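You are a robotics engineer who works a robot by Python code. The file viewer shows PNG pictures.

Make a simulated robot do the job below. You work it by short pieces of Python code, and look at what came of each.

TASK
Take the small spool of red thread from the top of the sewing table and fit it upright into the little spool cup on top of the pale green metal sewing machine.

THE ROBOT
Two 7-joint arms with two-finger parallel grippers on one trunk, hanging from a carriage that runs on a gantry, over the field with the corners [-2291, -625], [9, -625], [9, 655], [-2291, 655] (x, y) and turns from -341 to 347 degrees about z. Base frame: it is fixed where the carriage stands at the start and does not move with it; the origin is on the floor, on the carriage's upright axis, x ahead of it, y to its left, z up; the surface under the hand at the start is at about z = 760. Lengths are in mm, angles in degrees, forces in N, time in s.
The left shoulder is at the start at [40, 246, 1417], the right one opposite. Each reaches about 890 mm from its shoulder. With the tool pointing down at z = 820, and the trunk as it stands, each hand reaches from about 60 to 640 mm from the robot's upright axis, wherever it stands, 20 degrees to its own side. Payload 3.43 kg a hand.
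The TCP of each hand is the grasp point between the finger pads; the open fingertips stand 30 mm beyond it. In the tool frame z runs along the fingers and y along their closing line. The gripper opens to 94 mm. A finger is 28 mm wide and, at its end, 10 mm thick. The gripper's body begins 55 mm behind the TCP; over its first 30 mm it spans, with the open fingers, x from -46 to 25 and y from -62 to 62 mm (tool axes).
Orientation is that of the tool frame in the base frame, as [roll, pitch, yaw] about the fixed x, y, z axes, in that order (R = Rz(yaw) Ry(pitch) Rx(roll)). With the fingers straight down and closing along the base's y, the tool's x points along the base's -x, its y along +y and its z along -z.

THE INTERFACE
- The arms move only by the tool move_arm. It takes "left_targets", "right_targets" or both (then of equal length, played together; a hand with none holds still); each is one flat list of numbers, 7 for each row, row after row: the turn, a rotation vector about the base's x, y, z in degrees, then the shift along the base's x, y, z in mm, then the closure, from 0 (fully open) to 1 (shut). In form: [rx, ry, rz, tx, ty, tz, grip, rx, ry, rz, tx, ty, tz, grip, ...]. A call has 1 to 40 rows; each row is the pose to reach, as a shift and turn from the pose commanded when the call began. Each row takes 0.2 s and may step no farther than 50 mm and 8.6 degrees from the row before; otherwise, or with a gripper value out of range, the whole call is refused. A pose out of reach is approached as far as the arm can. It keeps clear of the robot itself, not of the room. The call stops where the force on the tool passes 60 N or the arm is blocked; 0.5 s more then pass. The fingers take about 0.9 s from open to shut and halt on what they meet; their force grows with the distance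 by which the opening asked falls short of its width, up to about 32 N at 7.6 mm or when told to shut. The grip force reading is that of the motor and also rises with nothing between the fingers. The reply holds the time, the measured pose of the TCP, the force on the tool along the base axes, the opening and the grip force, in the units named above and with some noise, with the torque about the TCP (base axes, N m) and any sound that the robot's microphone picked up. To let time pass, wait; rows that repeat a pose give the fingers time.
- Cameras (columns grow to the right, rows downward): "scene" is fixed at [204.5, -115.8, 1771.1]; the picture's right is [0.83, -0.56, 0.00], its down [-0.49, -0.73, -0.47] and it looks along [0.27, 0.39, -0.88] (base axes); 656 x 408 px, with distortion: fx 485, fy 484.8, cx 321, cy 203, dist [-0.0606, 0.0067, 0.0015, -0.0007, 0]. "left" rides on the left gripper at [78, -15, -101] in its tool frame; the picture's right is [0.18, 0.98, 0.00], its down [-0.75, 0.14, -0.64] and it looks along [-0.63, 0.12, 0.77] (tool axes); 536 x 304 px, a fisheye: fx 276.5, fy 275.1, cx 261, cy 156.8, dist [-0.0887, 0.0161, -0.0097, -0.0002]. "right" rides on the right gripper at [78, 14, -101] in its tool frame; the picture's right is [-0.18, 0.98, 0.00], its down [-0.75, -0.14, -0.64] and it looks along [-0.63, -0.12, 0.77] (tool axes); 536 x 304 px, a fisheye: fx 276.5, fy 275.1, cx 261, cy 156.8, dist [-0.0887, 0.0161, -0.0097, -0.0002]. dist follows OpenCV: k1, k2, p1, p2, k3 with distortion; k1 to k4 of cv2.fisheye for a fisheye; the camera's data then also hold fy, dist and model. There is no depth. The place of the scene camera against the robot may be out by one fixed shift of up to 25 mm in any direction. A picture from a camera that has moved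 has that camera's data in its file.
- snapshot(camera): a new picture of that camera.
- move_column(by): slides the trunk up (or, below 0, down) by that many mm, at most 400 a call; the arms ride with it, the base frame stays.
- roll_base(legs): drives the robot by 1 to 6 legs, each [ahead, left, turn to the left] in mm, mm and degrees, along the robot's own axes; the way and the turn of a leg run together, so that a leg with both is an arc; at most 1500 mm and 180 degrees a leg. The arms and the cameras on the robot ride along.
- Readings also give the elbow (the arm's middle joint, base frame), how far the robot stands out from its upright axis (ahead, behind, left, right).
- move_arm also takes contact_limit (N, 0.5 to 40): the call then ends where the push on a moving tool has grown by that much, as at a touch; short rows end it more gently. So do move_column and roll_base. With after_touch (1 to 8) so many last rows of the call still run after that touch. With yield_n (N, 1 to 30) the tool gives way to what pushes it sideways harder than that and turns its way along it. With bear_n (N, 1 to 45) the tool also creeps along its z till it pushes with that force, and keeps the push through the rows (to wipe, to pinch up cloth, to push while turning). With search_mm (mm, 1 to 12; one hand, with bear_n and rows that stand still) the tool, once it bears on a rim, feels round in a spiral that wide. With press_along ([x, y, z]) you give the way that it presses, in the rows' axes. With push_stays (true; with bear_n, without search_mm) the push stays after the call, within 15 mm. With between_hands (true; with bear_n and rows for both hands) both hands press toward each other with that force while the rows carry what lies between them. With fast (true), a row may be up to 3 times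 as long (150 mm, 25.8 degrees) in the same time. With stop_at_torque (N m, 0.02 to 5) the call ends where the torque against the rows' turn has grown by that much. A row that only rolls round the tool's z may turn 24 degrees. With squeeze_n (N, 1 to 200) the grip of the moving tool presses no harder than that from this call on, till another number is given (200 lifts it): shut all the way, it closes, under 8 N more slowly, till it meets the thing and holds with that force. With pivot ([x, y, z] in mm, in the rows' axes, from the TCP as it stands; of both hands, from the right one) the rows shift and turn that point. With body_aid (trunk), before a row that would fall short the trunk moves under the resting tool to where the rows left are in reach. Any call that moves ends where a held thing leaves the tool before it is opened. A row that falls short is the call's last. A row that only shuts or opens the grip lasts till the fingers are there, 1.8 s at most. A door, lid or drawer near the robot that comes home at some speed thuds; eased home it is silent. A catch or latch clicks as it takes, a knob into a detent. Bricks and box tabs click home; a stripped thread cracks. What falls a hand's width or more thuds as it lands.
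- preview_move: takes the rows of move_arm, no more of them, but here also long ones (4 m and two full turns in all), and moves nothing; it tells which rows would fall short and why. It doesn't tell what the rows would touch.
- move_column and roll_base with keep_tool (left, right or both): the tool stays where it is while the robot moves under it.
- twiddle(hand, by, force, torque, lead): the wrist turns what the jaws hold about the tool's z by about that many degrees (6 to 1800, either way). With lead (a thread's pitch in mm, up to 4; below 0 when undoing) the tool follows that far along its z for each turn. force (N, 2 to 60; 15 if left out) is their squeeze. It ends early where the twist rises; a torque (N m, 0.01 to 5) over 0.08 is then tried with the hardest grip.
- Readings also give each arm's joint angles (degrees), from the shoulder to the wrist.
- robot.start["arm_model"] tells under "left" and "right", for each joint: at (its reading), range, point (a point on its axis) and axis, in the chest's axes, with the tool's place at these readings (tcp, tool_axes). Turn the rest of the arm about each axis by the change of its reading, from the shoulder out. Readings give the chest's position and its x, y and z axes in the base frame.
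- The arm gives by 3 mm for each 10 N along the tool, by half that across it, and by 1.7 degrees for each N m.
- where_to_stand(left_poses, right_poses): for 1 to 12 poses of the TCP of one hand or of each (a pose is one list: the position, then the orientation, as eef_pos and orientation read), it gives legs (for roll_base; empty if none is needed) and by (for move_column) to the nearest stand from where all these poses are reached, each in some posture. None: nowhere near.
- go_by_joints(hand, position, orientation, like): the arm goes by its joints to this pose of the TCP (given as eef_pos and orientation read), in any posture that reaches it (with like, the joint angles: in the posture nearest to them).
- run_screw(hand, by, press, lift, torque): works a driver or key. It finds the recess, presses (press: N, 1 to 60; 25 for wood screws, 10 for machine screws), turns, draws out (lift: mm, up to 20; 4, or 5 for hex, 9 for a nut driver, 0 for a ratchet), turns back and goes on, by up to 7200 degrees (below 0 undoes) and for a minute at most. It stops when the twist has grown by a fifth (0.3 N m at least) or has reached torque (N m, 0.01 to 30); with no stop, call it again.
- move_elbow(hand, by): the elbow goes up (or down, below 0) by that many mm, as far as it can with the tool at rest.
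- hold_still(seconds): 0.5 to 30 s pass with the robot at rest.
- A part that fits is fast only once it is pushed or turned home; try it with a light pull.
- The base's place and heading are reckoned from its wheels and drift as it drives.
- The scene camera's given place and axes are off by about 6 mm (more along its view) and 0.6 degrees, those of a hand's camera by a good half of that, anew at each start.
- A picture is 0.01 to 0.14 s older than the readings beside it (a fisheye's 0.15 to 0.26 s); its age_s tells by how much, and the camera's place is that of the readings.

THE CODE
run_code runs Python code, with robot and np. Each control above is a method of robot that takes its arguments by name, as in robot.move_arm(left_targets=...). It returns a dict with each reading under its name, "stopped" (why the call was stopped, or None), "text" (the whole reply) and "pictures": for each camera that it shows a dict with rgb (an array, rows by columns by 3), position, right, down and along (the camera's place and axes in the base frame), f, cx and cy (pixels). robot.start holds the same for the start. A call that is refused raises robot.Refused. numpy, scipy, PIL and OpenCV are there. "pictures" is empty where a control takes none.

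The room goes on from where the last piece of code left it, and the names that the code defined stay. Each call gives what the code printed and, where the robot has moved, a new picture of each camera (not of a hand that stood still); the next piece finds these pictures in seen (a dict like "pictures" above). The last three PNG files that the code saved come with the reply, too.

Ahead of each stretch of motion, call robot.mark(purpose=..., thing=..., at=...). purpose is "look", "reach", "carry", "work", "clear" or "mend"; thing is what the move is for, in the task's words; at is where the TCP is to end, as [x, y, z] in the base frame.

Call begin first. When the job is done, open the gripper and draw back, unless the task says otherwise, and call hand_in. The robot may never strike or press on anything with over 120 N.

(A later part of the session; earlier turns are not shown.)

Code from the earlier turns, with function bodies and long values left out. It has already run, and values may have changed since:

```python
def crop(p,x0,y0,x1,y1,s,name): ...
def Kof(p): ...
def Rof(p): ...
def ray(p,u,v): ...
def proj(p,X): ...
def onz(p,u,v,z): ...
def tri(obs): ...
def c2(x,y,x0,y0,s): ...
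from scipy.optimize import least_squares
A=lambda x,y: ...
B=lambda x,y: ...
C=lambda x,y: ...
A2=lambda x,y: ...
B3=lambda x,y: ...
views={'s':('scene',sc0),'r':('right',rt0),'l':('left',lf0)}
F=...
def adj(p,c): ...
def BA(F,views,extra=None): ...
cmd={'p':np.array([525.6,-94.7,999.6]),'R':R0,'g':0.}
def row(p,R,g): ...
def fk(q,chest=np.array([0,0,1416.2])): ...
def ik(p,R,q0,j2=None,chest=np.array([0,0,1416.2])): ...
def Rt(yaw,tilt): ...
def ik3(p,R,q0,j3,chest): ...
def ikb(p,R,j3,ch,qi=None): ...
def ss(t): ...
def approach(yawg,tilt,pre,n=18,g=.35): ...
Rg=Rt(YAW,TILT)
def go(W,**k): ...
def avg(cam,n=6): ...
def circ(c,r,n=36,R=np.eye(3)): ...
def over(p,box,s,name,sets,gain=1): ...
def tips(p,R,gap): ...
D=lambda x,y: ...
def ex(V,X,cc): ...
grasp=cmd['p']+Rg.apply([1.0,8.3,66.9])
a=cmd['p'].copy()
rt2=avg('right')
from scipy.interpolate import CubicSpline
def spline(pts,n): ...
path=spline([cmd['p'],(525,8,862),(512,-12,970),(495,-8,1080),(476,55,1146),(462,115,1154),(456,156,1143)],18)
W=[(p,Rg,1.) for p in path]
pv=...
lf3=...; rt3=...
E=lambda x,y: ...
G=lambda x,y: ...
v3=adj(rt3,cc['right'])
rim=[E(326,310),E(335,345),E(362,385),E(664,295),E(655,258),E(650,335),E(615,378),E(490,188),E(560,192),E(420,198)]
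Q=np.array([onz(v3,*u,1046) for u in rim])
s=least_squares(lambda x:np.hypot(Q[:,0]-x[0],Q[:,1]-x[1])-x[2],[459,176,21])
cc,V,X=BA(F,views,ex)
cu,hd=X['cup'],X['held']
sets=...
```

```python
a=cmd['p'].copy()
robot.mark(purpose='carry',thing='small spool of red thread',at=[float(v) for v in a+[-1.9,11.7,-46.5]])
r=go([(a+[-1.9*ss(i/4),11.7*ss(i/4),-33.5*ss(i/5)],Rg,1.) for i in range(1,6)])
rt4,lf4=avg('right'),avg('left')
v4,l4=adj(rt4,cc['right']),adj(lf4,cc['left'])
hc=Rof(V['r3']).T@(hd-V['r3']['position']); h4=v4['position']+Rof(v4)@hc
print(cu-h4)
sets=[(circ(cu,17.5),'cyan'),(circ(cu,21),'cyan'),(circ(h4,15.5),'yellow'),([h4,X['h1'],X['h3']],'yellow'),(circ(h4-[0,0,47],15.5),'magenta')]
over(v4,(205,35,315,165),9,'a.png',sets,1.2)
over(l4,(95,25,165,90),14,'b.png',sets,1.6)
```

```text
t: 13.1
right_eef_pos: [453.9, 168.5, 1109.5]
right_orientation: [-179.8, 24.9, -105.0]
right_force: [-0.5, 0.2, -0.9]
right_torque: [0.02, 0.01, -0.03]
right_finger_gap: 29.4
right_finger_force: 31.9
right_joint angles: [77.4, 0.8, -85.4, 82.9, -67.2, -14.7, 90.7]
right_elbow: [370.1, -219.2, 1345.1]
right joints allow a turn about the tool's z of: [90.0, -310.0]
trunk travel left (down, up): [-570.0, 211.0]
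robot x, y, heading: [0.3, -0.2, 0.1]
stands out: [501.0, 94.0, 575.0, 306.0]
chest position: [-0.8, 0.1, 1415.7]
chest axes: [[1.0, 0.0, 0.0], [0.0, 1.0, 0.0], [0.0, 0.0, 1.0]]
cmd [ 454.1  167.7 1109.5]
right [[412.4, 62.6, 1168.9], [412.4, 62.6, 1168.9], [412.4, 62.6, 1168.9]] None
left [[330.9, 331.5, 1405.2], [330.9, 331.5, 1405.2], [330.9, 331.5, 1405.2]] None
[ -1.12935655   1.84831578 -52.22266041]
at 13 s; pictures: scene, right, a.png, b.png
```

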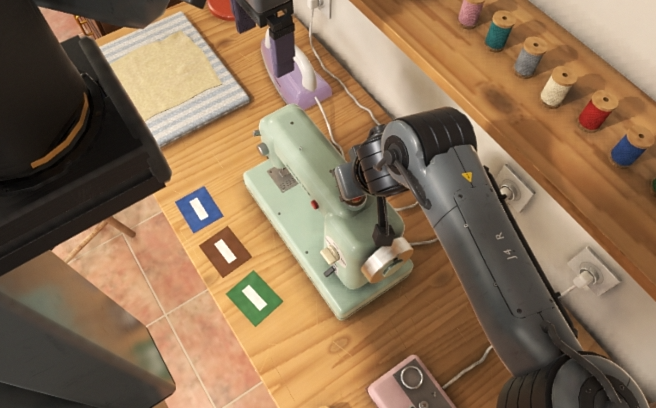

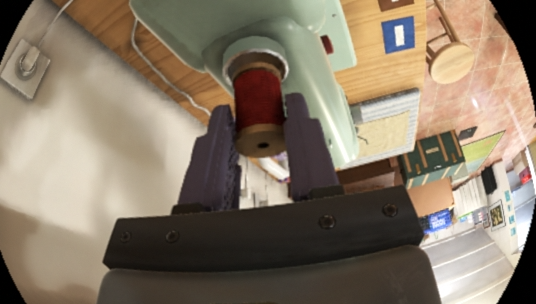

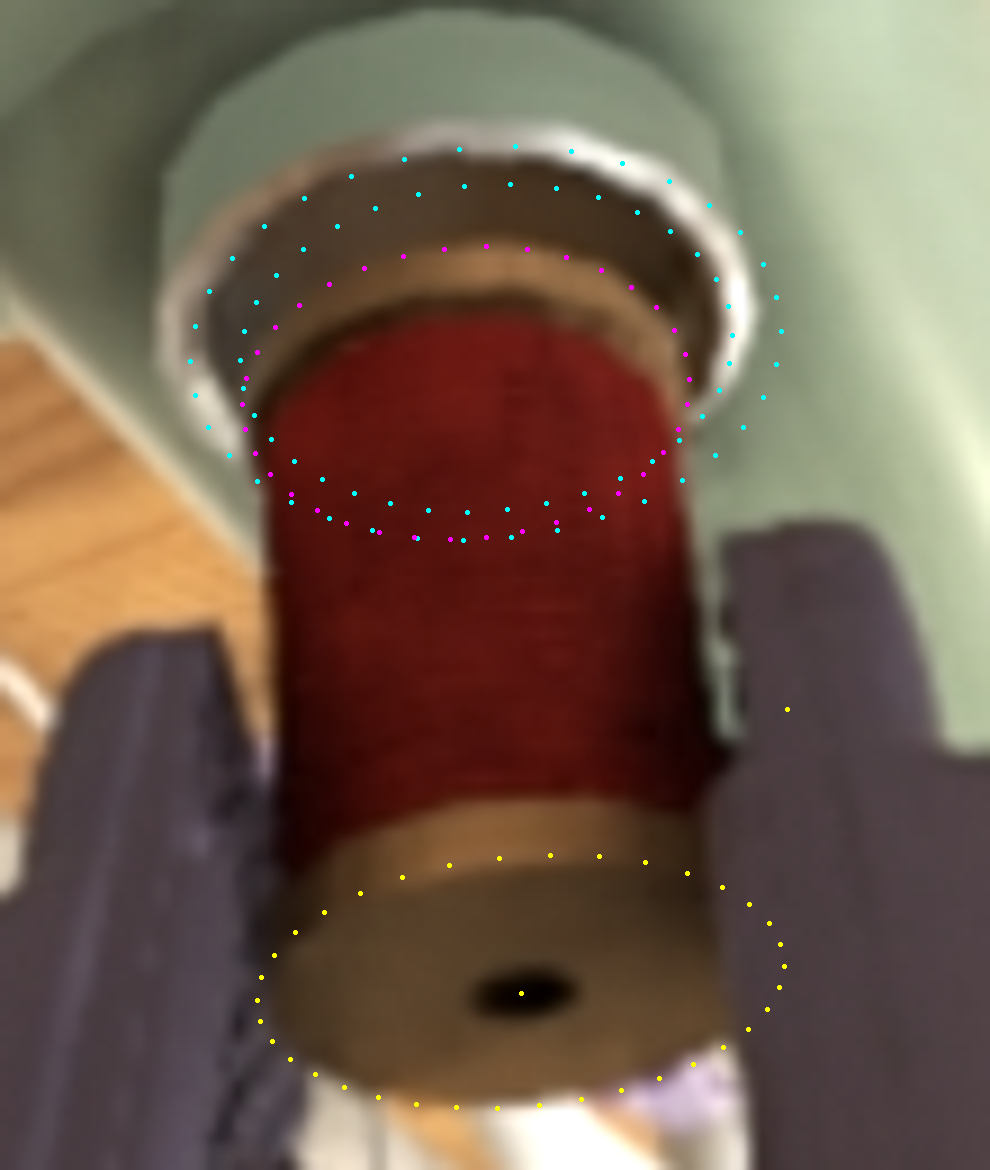

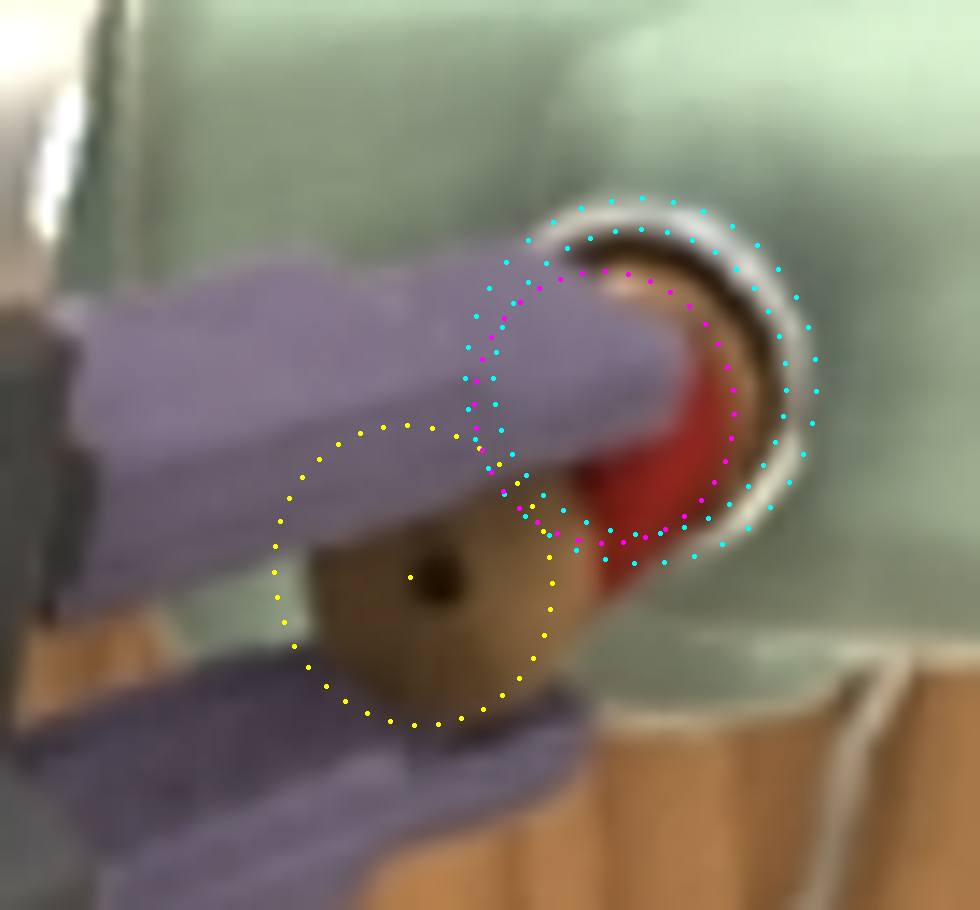

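```python
H=lambda x,y:c2(x,y,205,35,9)
rim4=[H(155,330),H(170,395),H(215,445),H(757,300),H(742,235),H(735,375),H(480,120),H(570,125),H(380,130),H(670,165)]
def rs(t):
    q=dict(v4); q['position']=v4['position']+t
    Q=np.array([onz(q,*u,cu[2]) for u in rim4])
    return np.r_[np.linalg.norm(Q-cu,axis=1)-21.1,2*(proj(l4,h4+t)[0]-c2(438,580,95,25,14))]
s=least_squares(rs,np.zeros(3)); print(s.x,s.fun.round(2),'cup-held',cu-h4-s.x)
```

```text
[-0.55051654  3.20003505  0.26471353] [ 0.33  0.29 -0.12 -0.18  0.08 -0.42 -0.45 -0.03 -0.29 -0.04 -0.06 -0.85] cup-held [ -0.57884001  -1.35171927 -52.48737394]
at 13 s; pictures: none, as the robot has not moved
```

```python
a=cmd['p'].copy()
robot.mark(purpose='carry',thing='small spool of red thread',at=[float(v) for v in a+[-.4,-.9,-14.5]])
W=[(a+[-.4,-.9,-d],Rg,1.) for d in (3,6,9,11.5,13.5,15,16.5,18,19.5)]
r=go(W,contact_limit=4)
rt5,lf5=avg('right'),avg('left')
over(rt5,(205,35,315,165),9,'a.png',[],1.2)
over(adj(lf5,cc['left']),(95,25,165,90),14,'b.png',[([cu+[0,0,47-d] for d in (0,4,8,12)],'yellow')],1.6)
```

```text
t: 14.8
right_eef_pos: [453.3, 166.6, 1099.4]
right_orientation: [-179.8, 24.9, -105.0]
right_force: [0.3, -0.2, 0.4]
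right_torque: [-0.01, -0.02, -0.02]
right_finger_gap: 29.4
right_finger_force: 31.9
right_joint angles: [76.4, 1.1, -86.0, 82.8, -66.2, -15.3, 89.9]
right_elbow: [372.9, -222.0, 1335.4]
right joints allow a turn about the tool's z of: [90.0, -310.0]
trunk travel left (down, up): [-569.0, 212.0]
robot x, y, heading: [0.3, -0.2, 0.1]
stands out: [500.0, 94.0, 575.0, 306.0]
chest position: [0.2, -0.1, 1416.6]
chest axes: [[1.0, 0.0, 0.0], [0.0, 1.0, 0.0], [0.0, 0.0, 1.0]]
stopped in row 6 (right hand): the force on the tool changed by as much as was asked; the commanded pose now lies on the row's line, as far along as the tool got
cmd [ 453.3  166.6 1099.4]
right [[410.3, 61.2, 1159.4], [410.3, 61.2, 1159.4], [410.3, 61.2, 1159.4]] None
left [[330.9, 331.6, 1405.2], [330.9, 331.6, 1405.2], [330.9, 331.6, 1405.2]] None
at 15 s; pictures: scene, right, a.png, b.png
```

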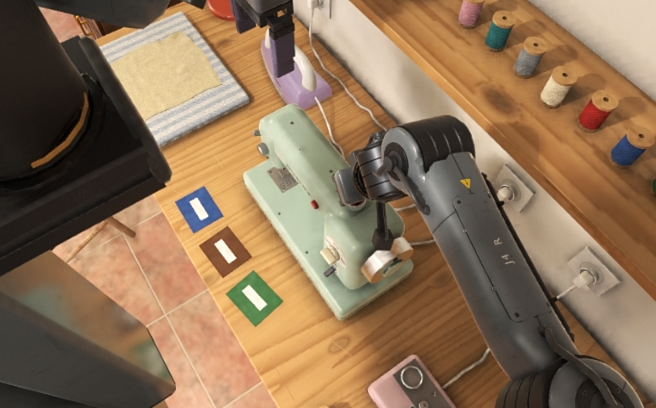

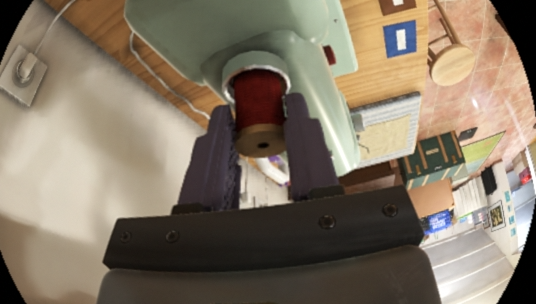

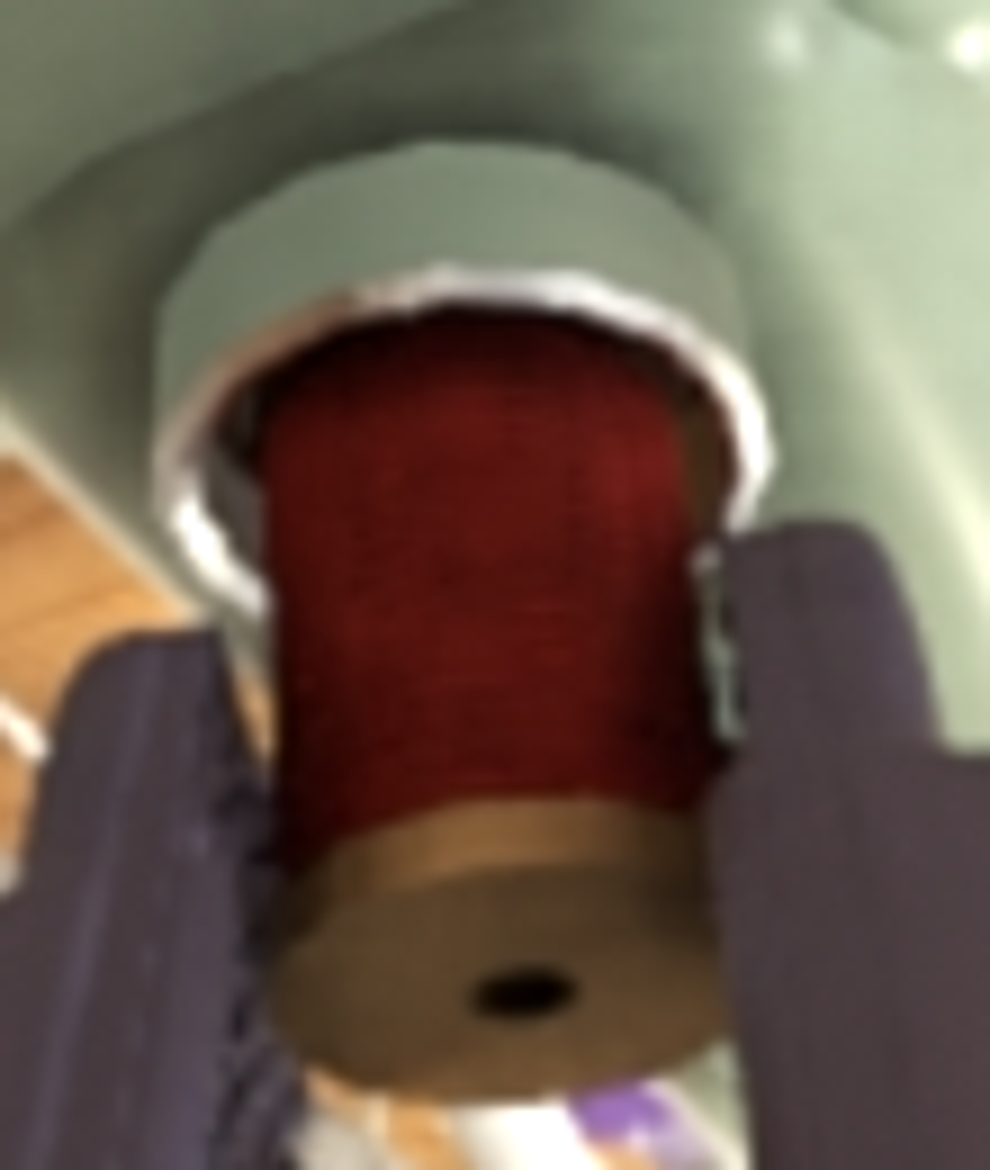

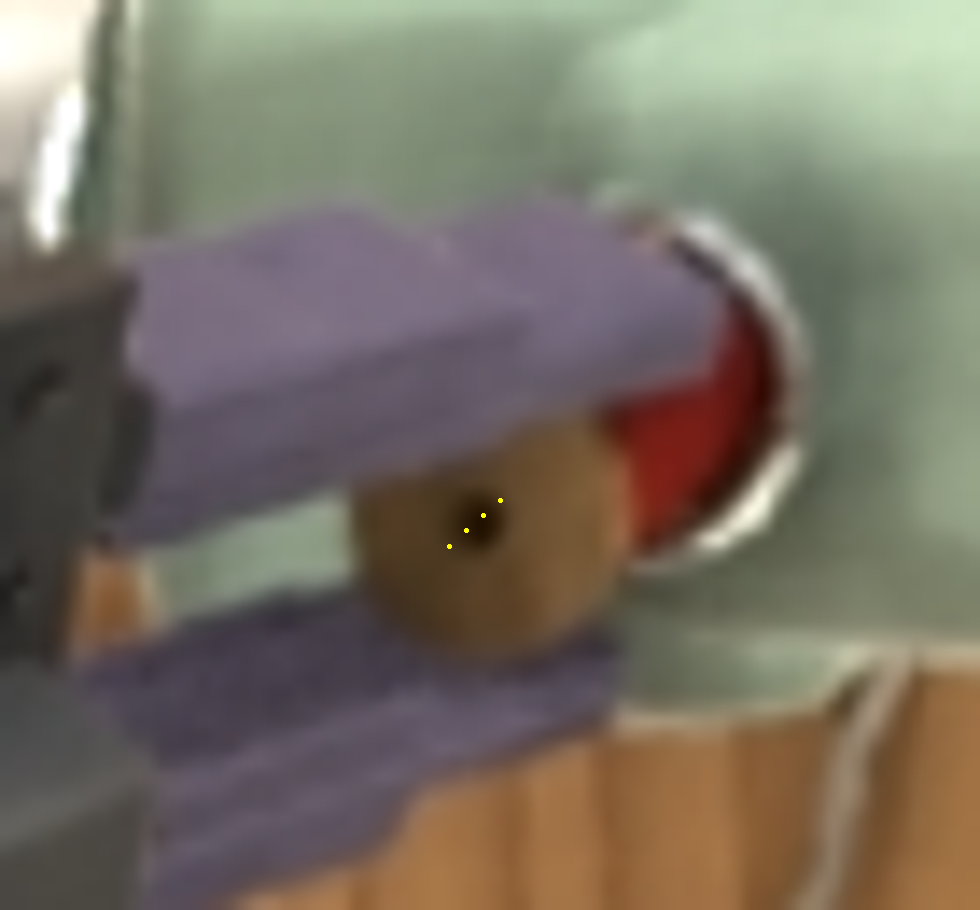

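```python
robot.mark(purpose='work',thing='small spool of red thread',at=[453.5,166.7,1097.])
r=go([(cmd['p'],Rg,1.)]*3,bear_n=7,press_along=[0,0,-1])
rt6,lf6=avg('right'),avg('left')
over(rt6,(205,35,315,165),9,'a.png',[],1.2)
over(adj(lf6,cc['left']),(95,25,165,90),14,'b.png',[([cu+[0,0,47-d] for d in (0,4,8,12)],'yellow')],1.6)
over(V['r3'],(225,15,300,75),14,'c.png',[(circ(cu,17.7),'cyan'),(circ(cu-[0,0,8],17.7),'lime'),(circ(cu-[0,0,11],21),'red')],1.2)
```

```text
t: 15.8
right_eef_pos: [453.4, 166.6, 1099.3]
right_orientation: [179.9, 24.9, -104.9]
right_force: [-1.9, -1.9, 7.7]
right_mean force: [-1.01, -1.35, 6.4]
right_torque: [-0.04, 0.06, -0.02]
right_finger_gap: 29.4
right_finger_force: 31.9
right_joint angles: [76.3, 1.1, -86.0, 82.8, -66.2, -15.3, 89.8]
right_elbow: [372.9, -222.0, 1335.4]
right joints allow a turn about the tool's z of: [90.0, -300.0]
trunk travel left (down, up): [-569.0, 212.0]
robot x, y, heading: [0.3, -0.2, 0.1]
stands out: [500.0, 94.0, 575.0, 306.0]
chest position: [0.4, -0.1, 1416.7]
chest axes: [[1.0, 0.0, 0.0002], [0.0, 1.0, 0.0], [-0.0002, 0.0, 1.0]]
cmd [ 453.3  166.6 1099.4]
right [[410.6, 61.1, 1159.2], [410.6, 61.1, 1159.2], [410.6, 61.1, 1159.2]] None
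left [[331.1, 331.5, 1405.0], [331.1, 331.5, 1405.0], [331.1, 331.5, 1405.0]] None
at 16 s; pictures: scene, a.png, b.png, c.png
```

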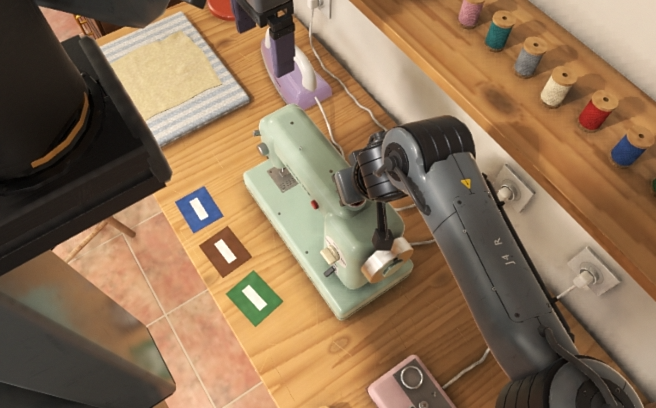

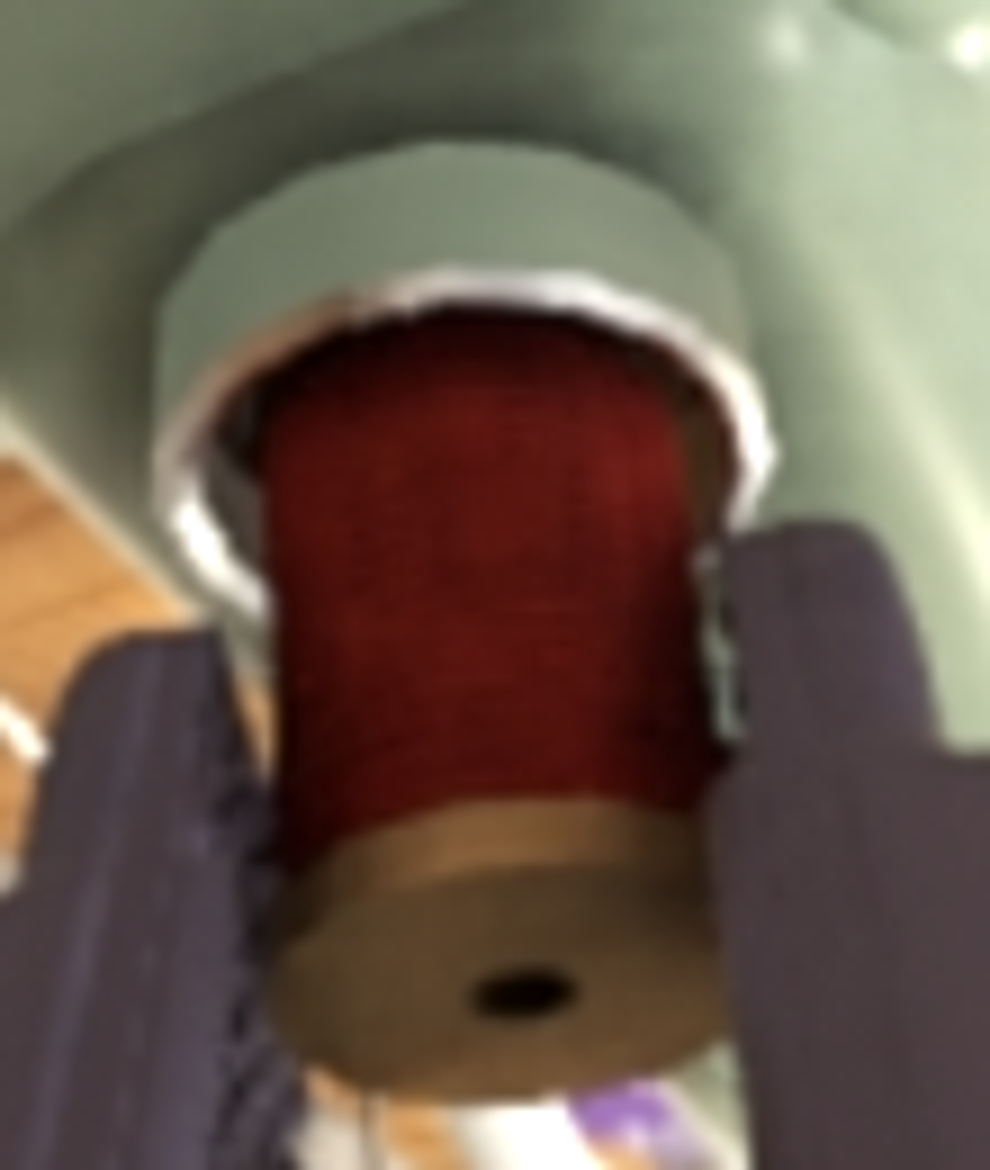

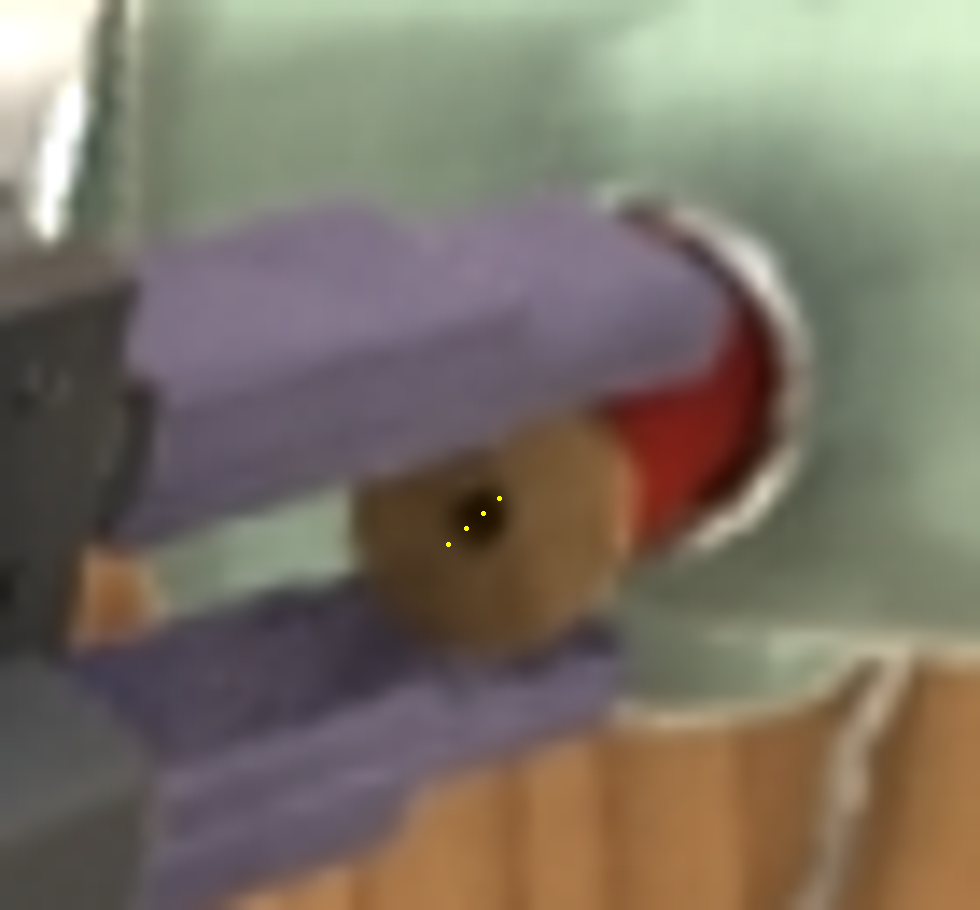

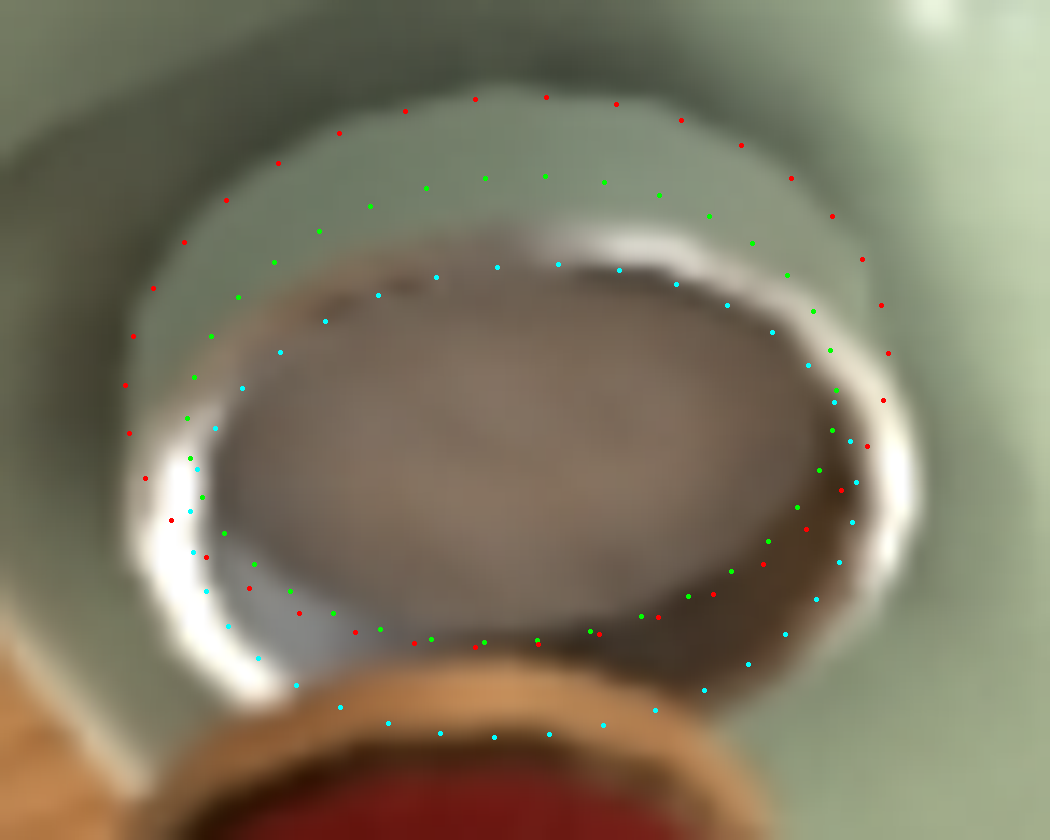

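```python
a=cmd['p'].copy(); d=np.array([-18,-70,95.])
robot.mark(purpose='clear',thing='small spool of red thread',at=[float(v) for v in a+d])
W=[(a+[0,0,1.2],Rg,.68),(a+[0,0,1.2],Rg,.45)]+[(a+[0,0,1.2]+d*ss(i/7),Rg,.45*(1-ss(i/5))) for i in range(1,8)]
pv=robot.preview_move(right_targets=sum([row(*w) for w in W],[]))['text']; print(pv)
if pv.startswith('every'):
    r=go(W)
    rt7,lf7,sc7=avg('right'),avg('left'),avg('scene')
    sets=[(circ(cu+[0,0,39],15.5),'yellow'),([cu+[0,0,39]],'yellow')]
    over(adj(rt7,cc['right']),(205,0,315,130),8,'a.png',sets,1.2)
    over(adj(lf7,cc['left']),(95,25,165,90),14,'b.png',sets,1.4)
    over(adj(sc7,cc['scene']),(325,160,385,225),14,'c.png',sets,1.2)
```

```text
every row is in reach
t: 18.4
right_eef_pos: [436.5, 96.8, 1192.6]
right_orientation: [-179.8, 25.1, -105.0]
right_force: [-0.5, 0.4, -0.2]
right_torque: [0.0, 0.0, -0.01]
right_finger_gap: 93.6
right_finger_force: 0.2
right_joint angles: [88.4, 13.5, -84.6, 102.2, -70.8, -6.3, 102.3]
right_elbow: [375.3, -294.4, 1410.9]
right joints allow a turn about the tool's z of: [70.0, -310.0]
trunk travel left (down, up): [-569.0, 212.0]
robot x, y, heading: [0.3, -0.2, 0.1]
stands out: [499.0, 94.0, 575.0, 350.0]
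chest position: [0.2, -0.1, 1417.0]
chest axes: [[1.0, 0.0, 0.0], [0.0, 1.0, 0.0], [0.0, 0.0, 1.0]]
cmd [ 435.3   96.6 1195.6]
right [[393.3, -8.4, 1251.2], [393.3, -8.4, 1251.2], [393.3, -8.4, 1251.2]] None
left [[330.8, 331.5, 1405.2], [330.8, 331.5, 1405.2], [330.8, 331.5, 1405.2]] None
scene [[204.5, -115.8, 1771.1], [204.5, -115.8, 1771.1], [204.5, -115.8, 1771.1]] None
at 18 s; pictures: scene, right, a.png, b.png, c.png
```

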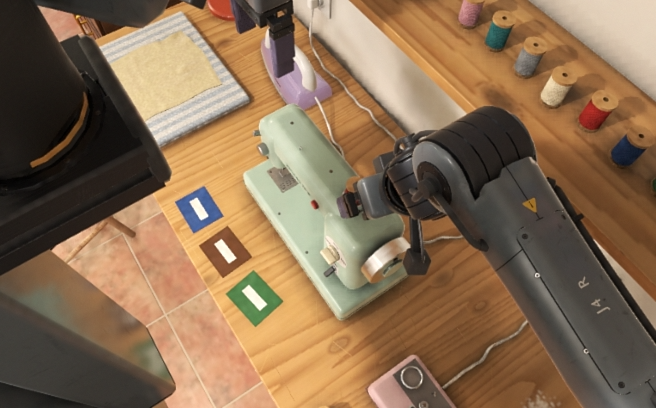

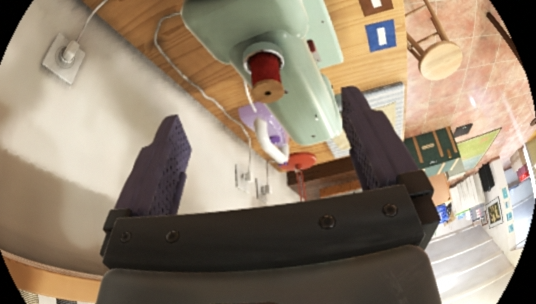

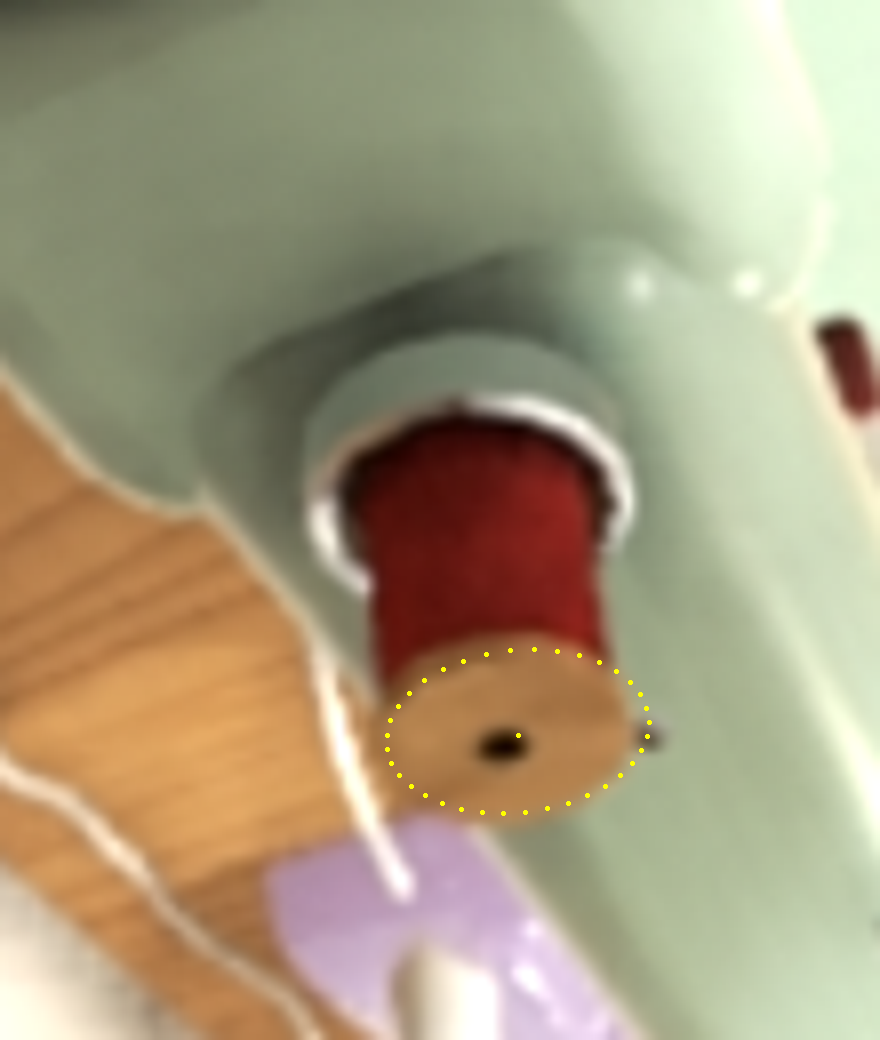

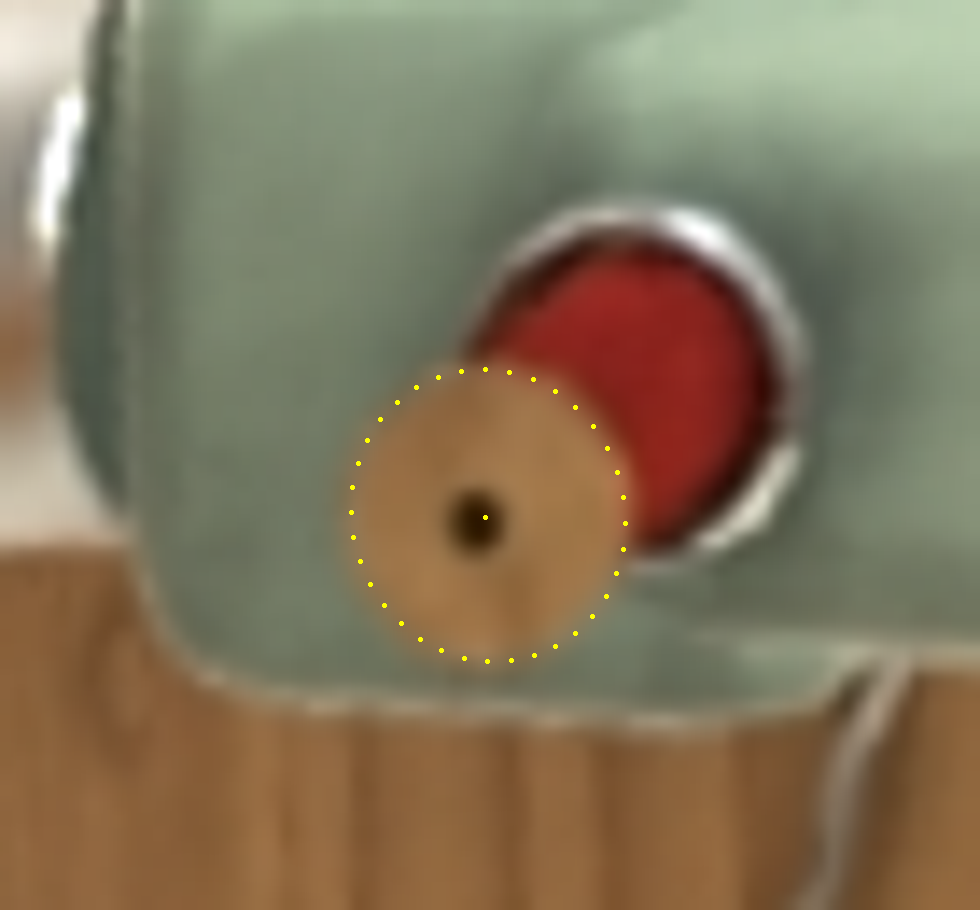

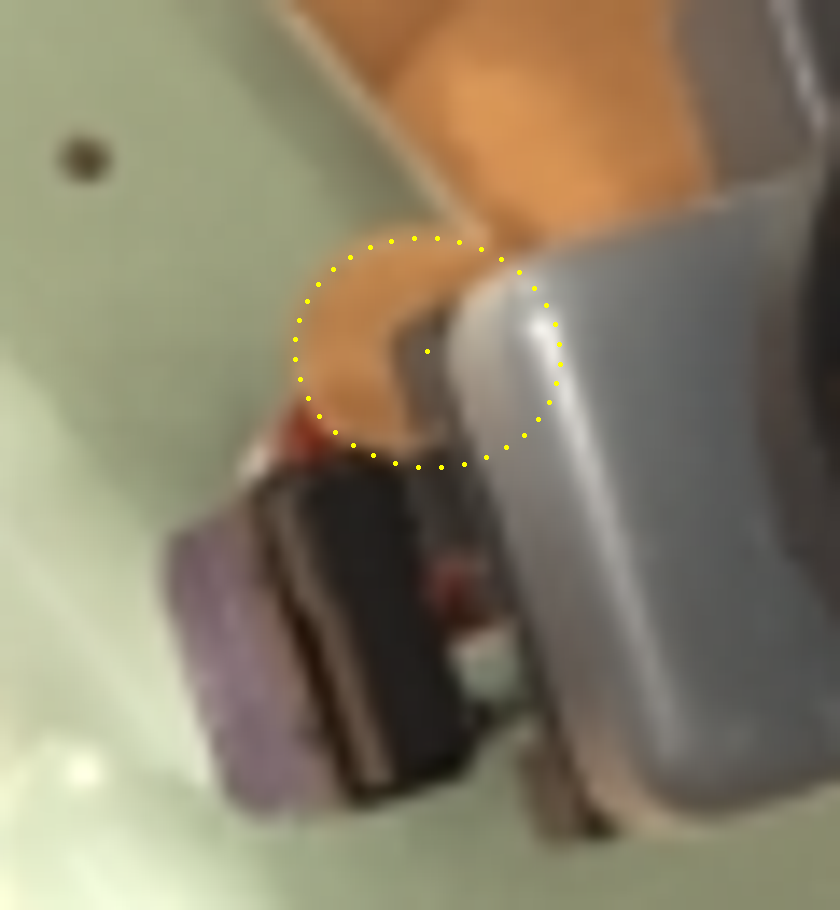

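Request:
hand_in()

```text
Handed in.
```

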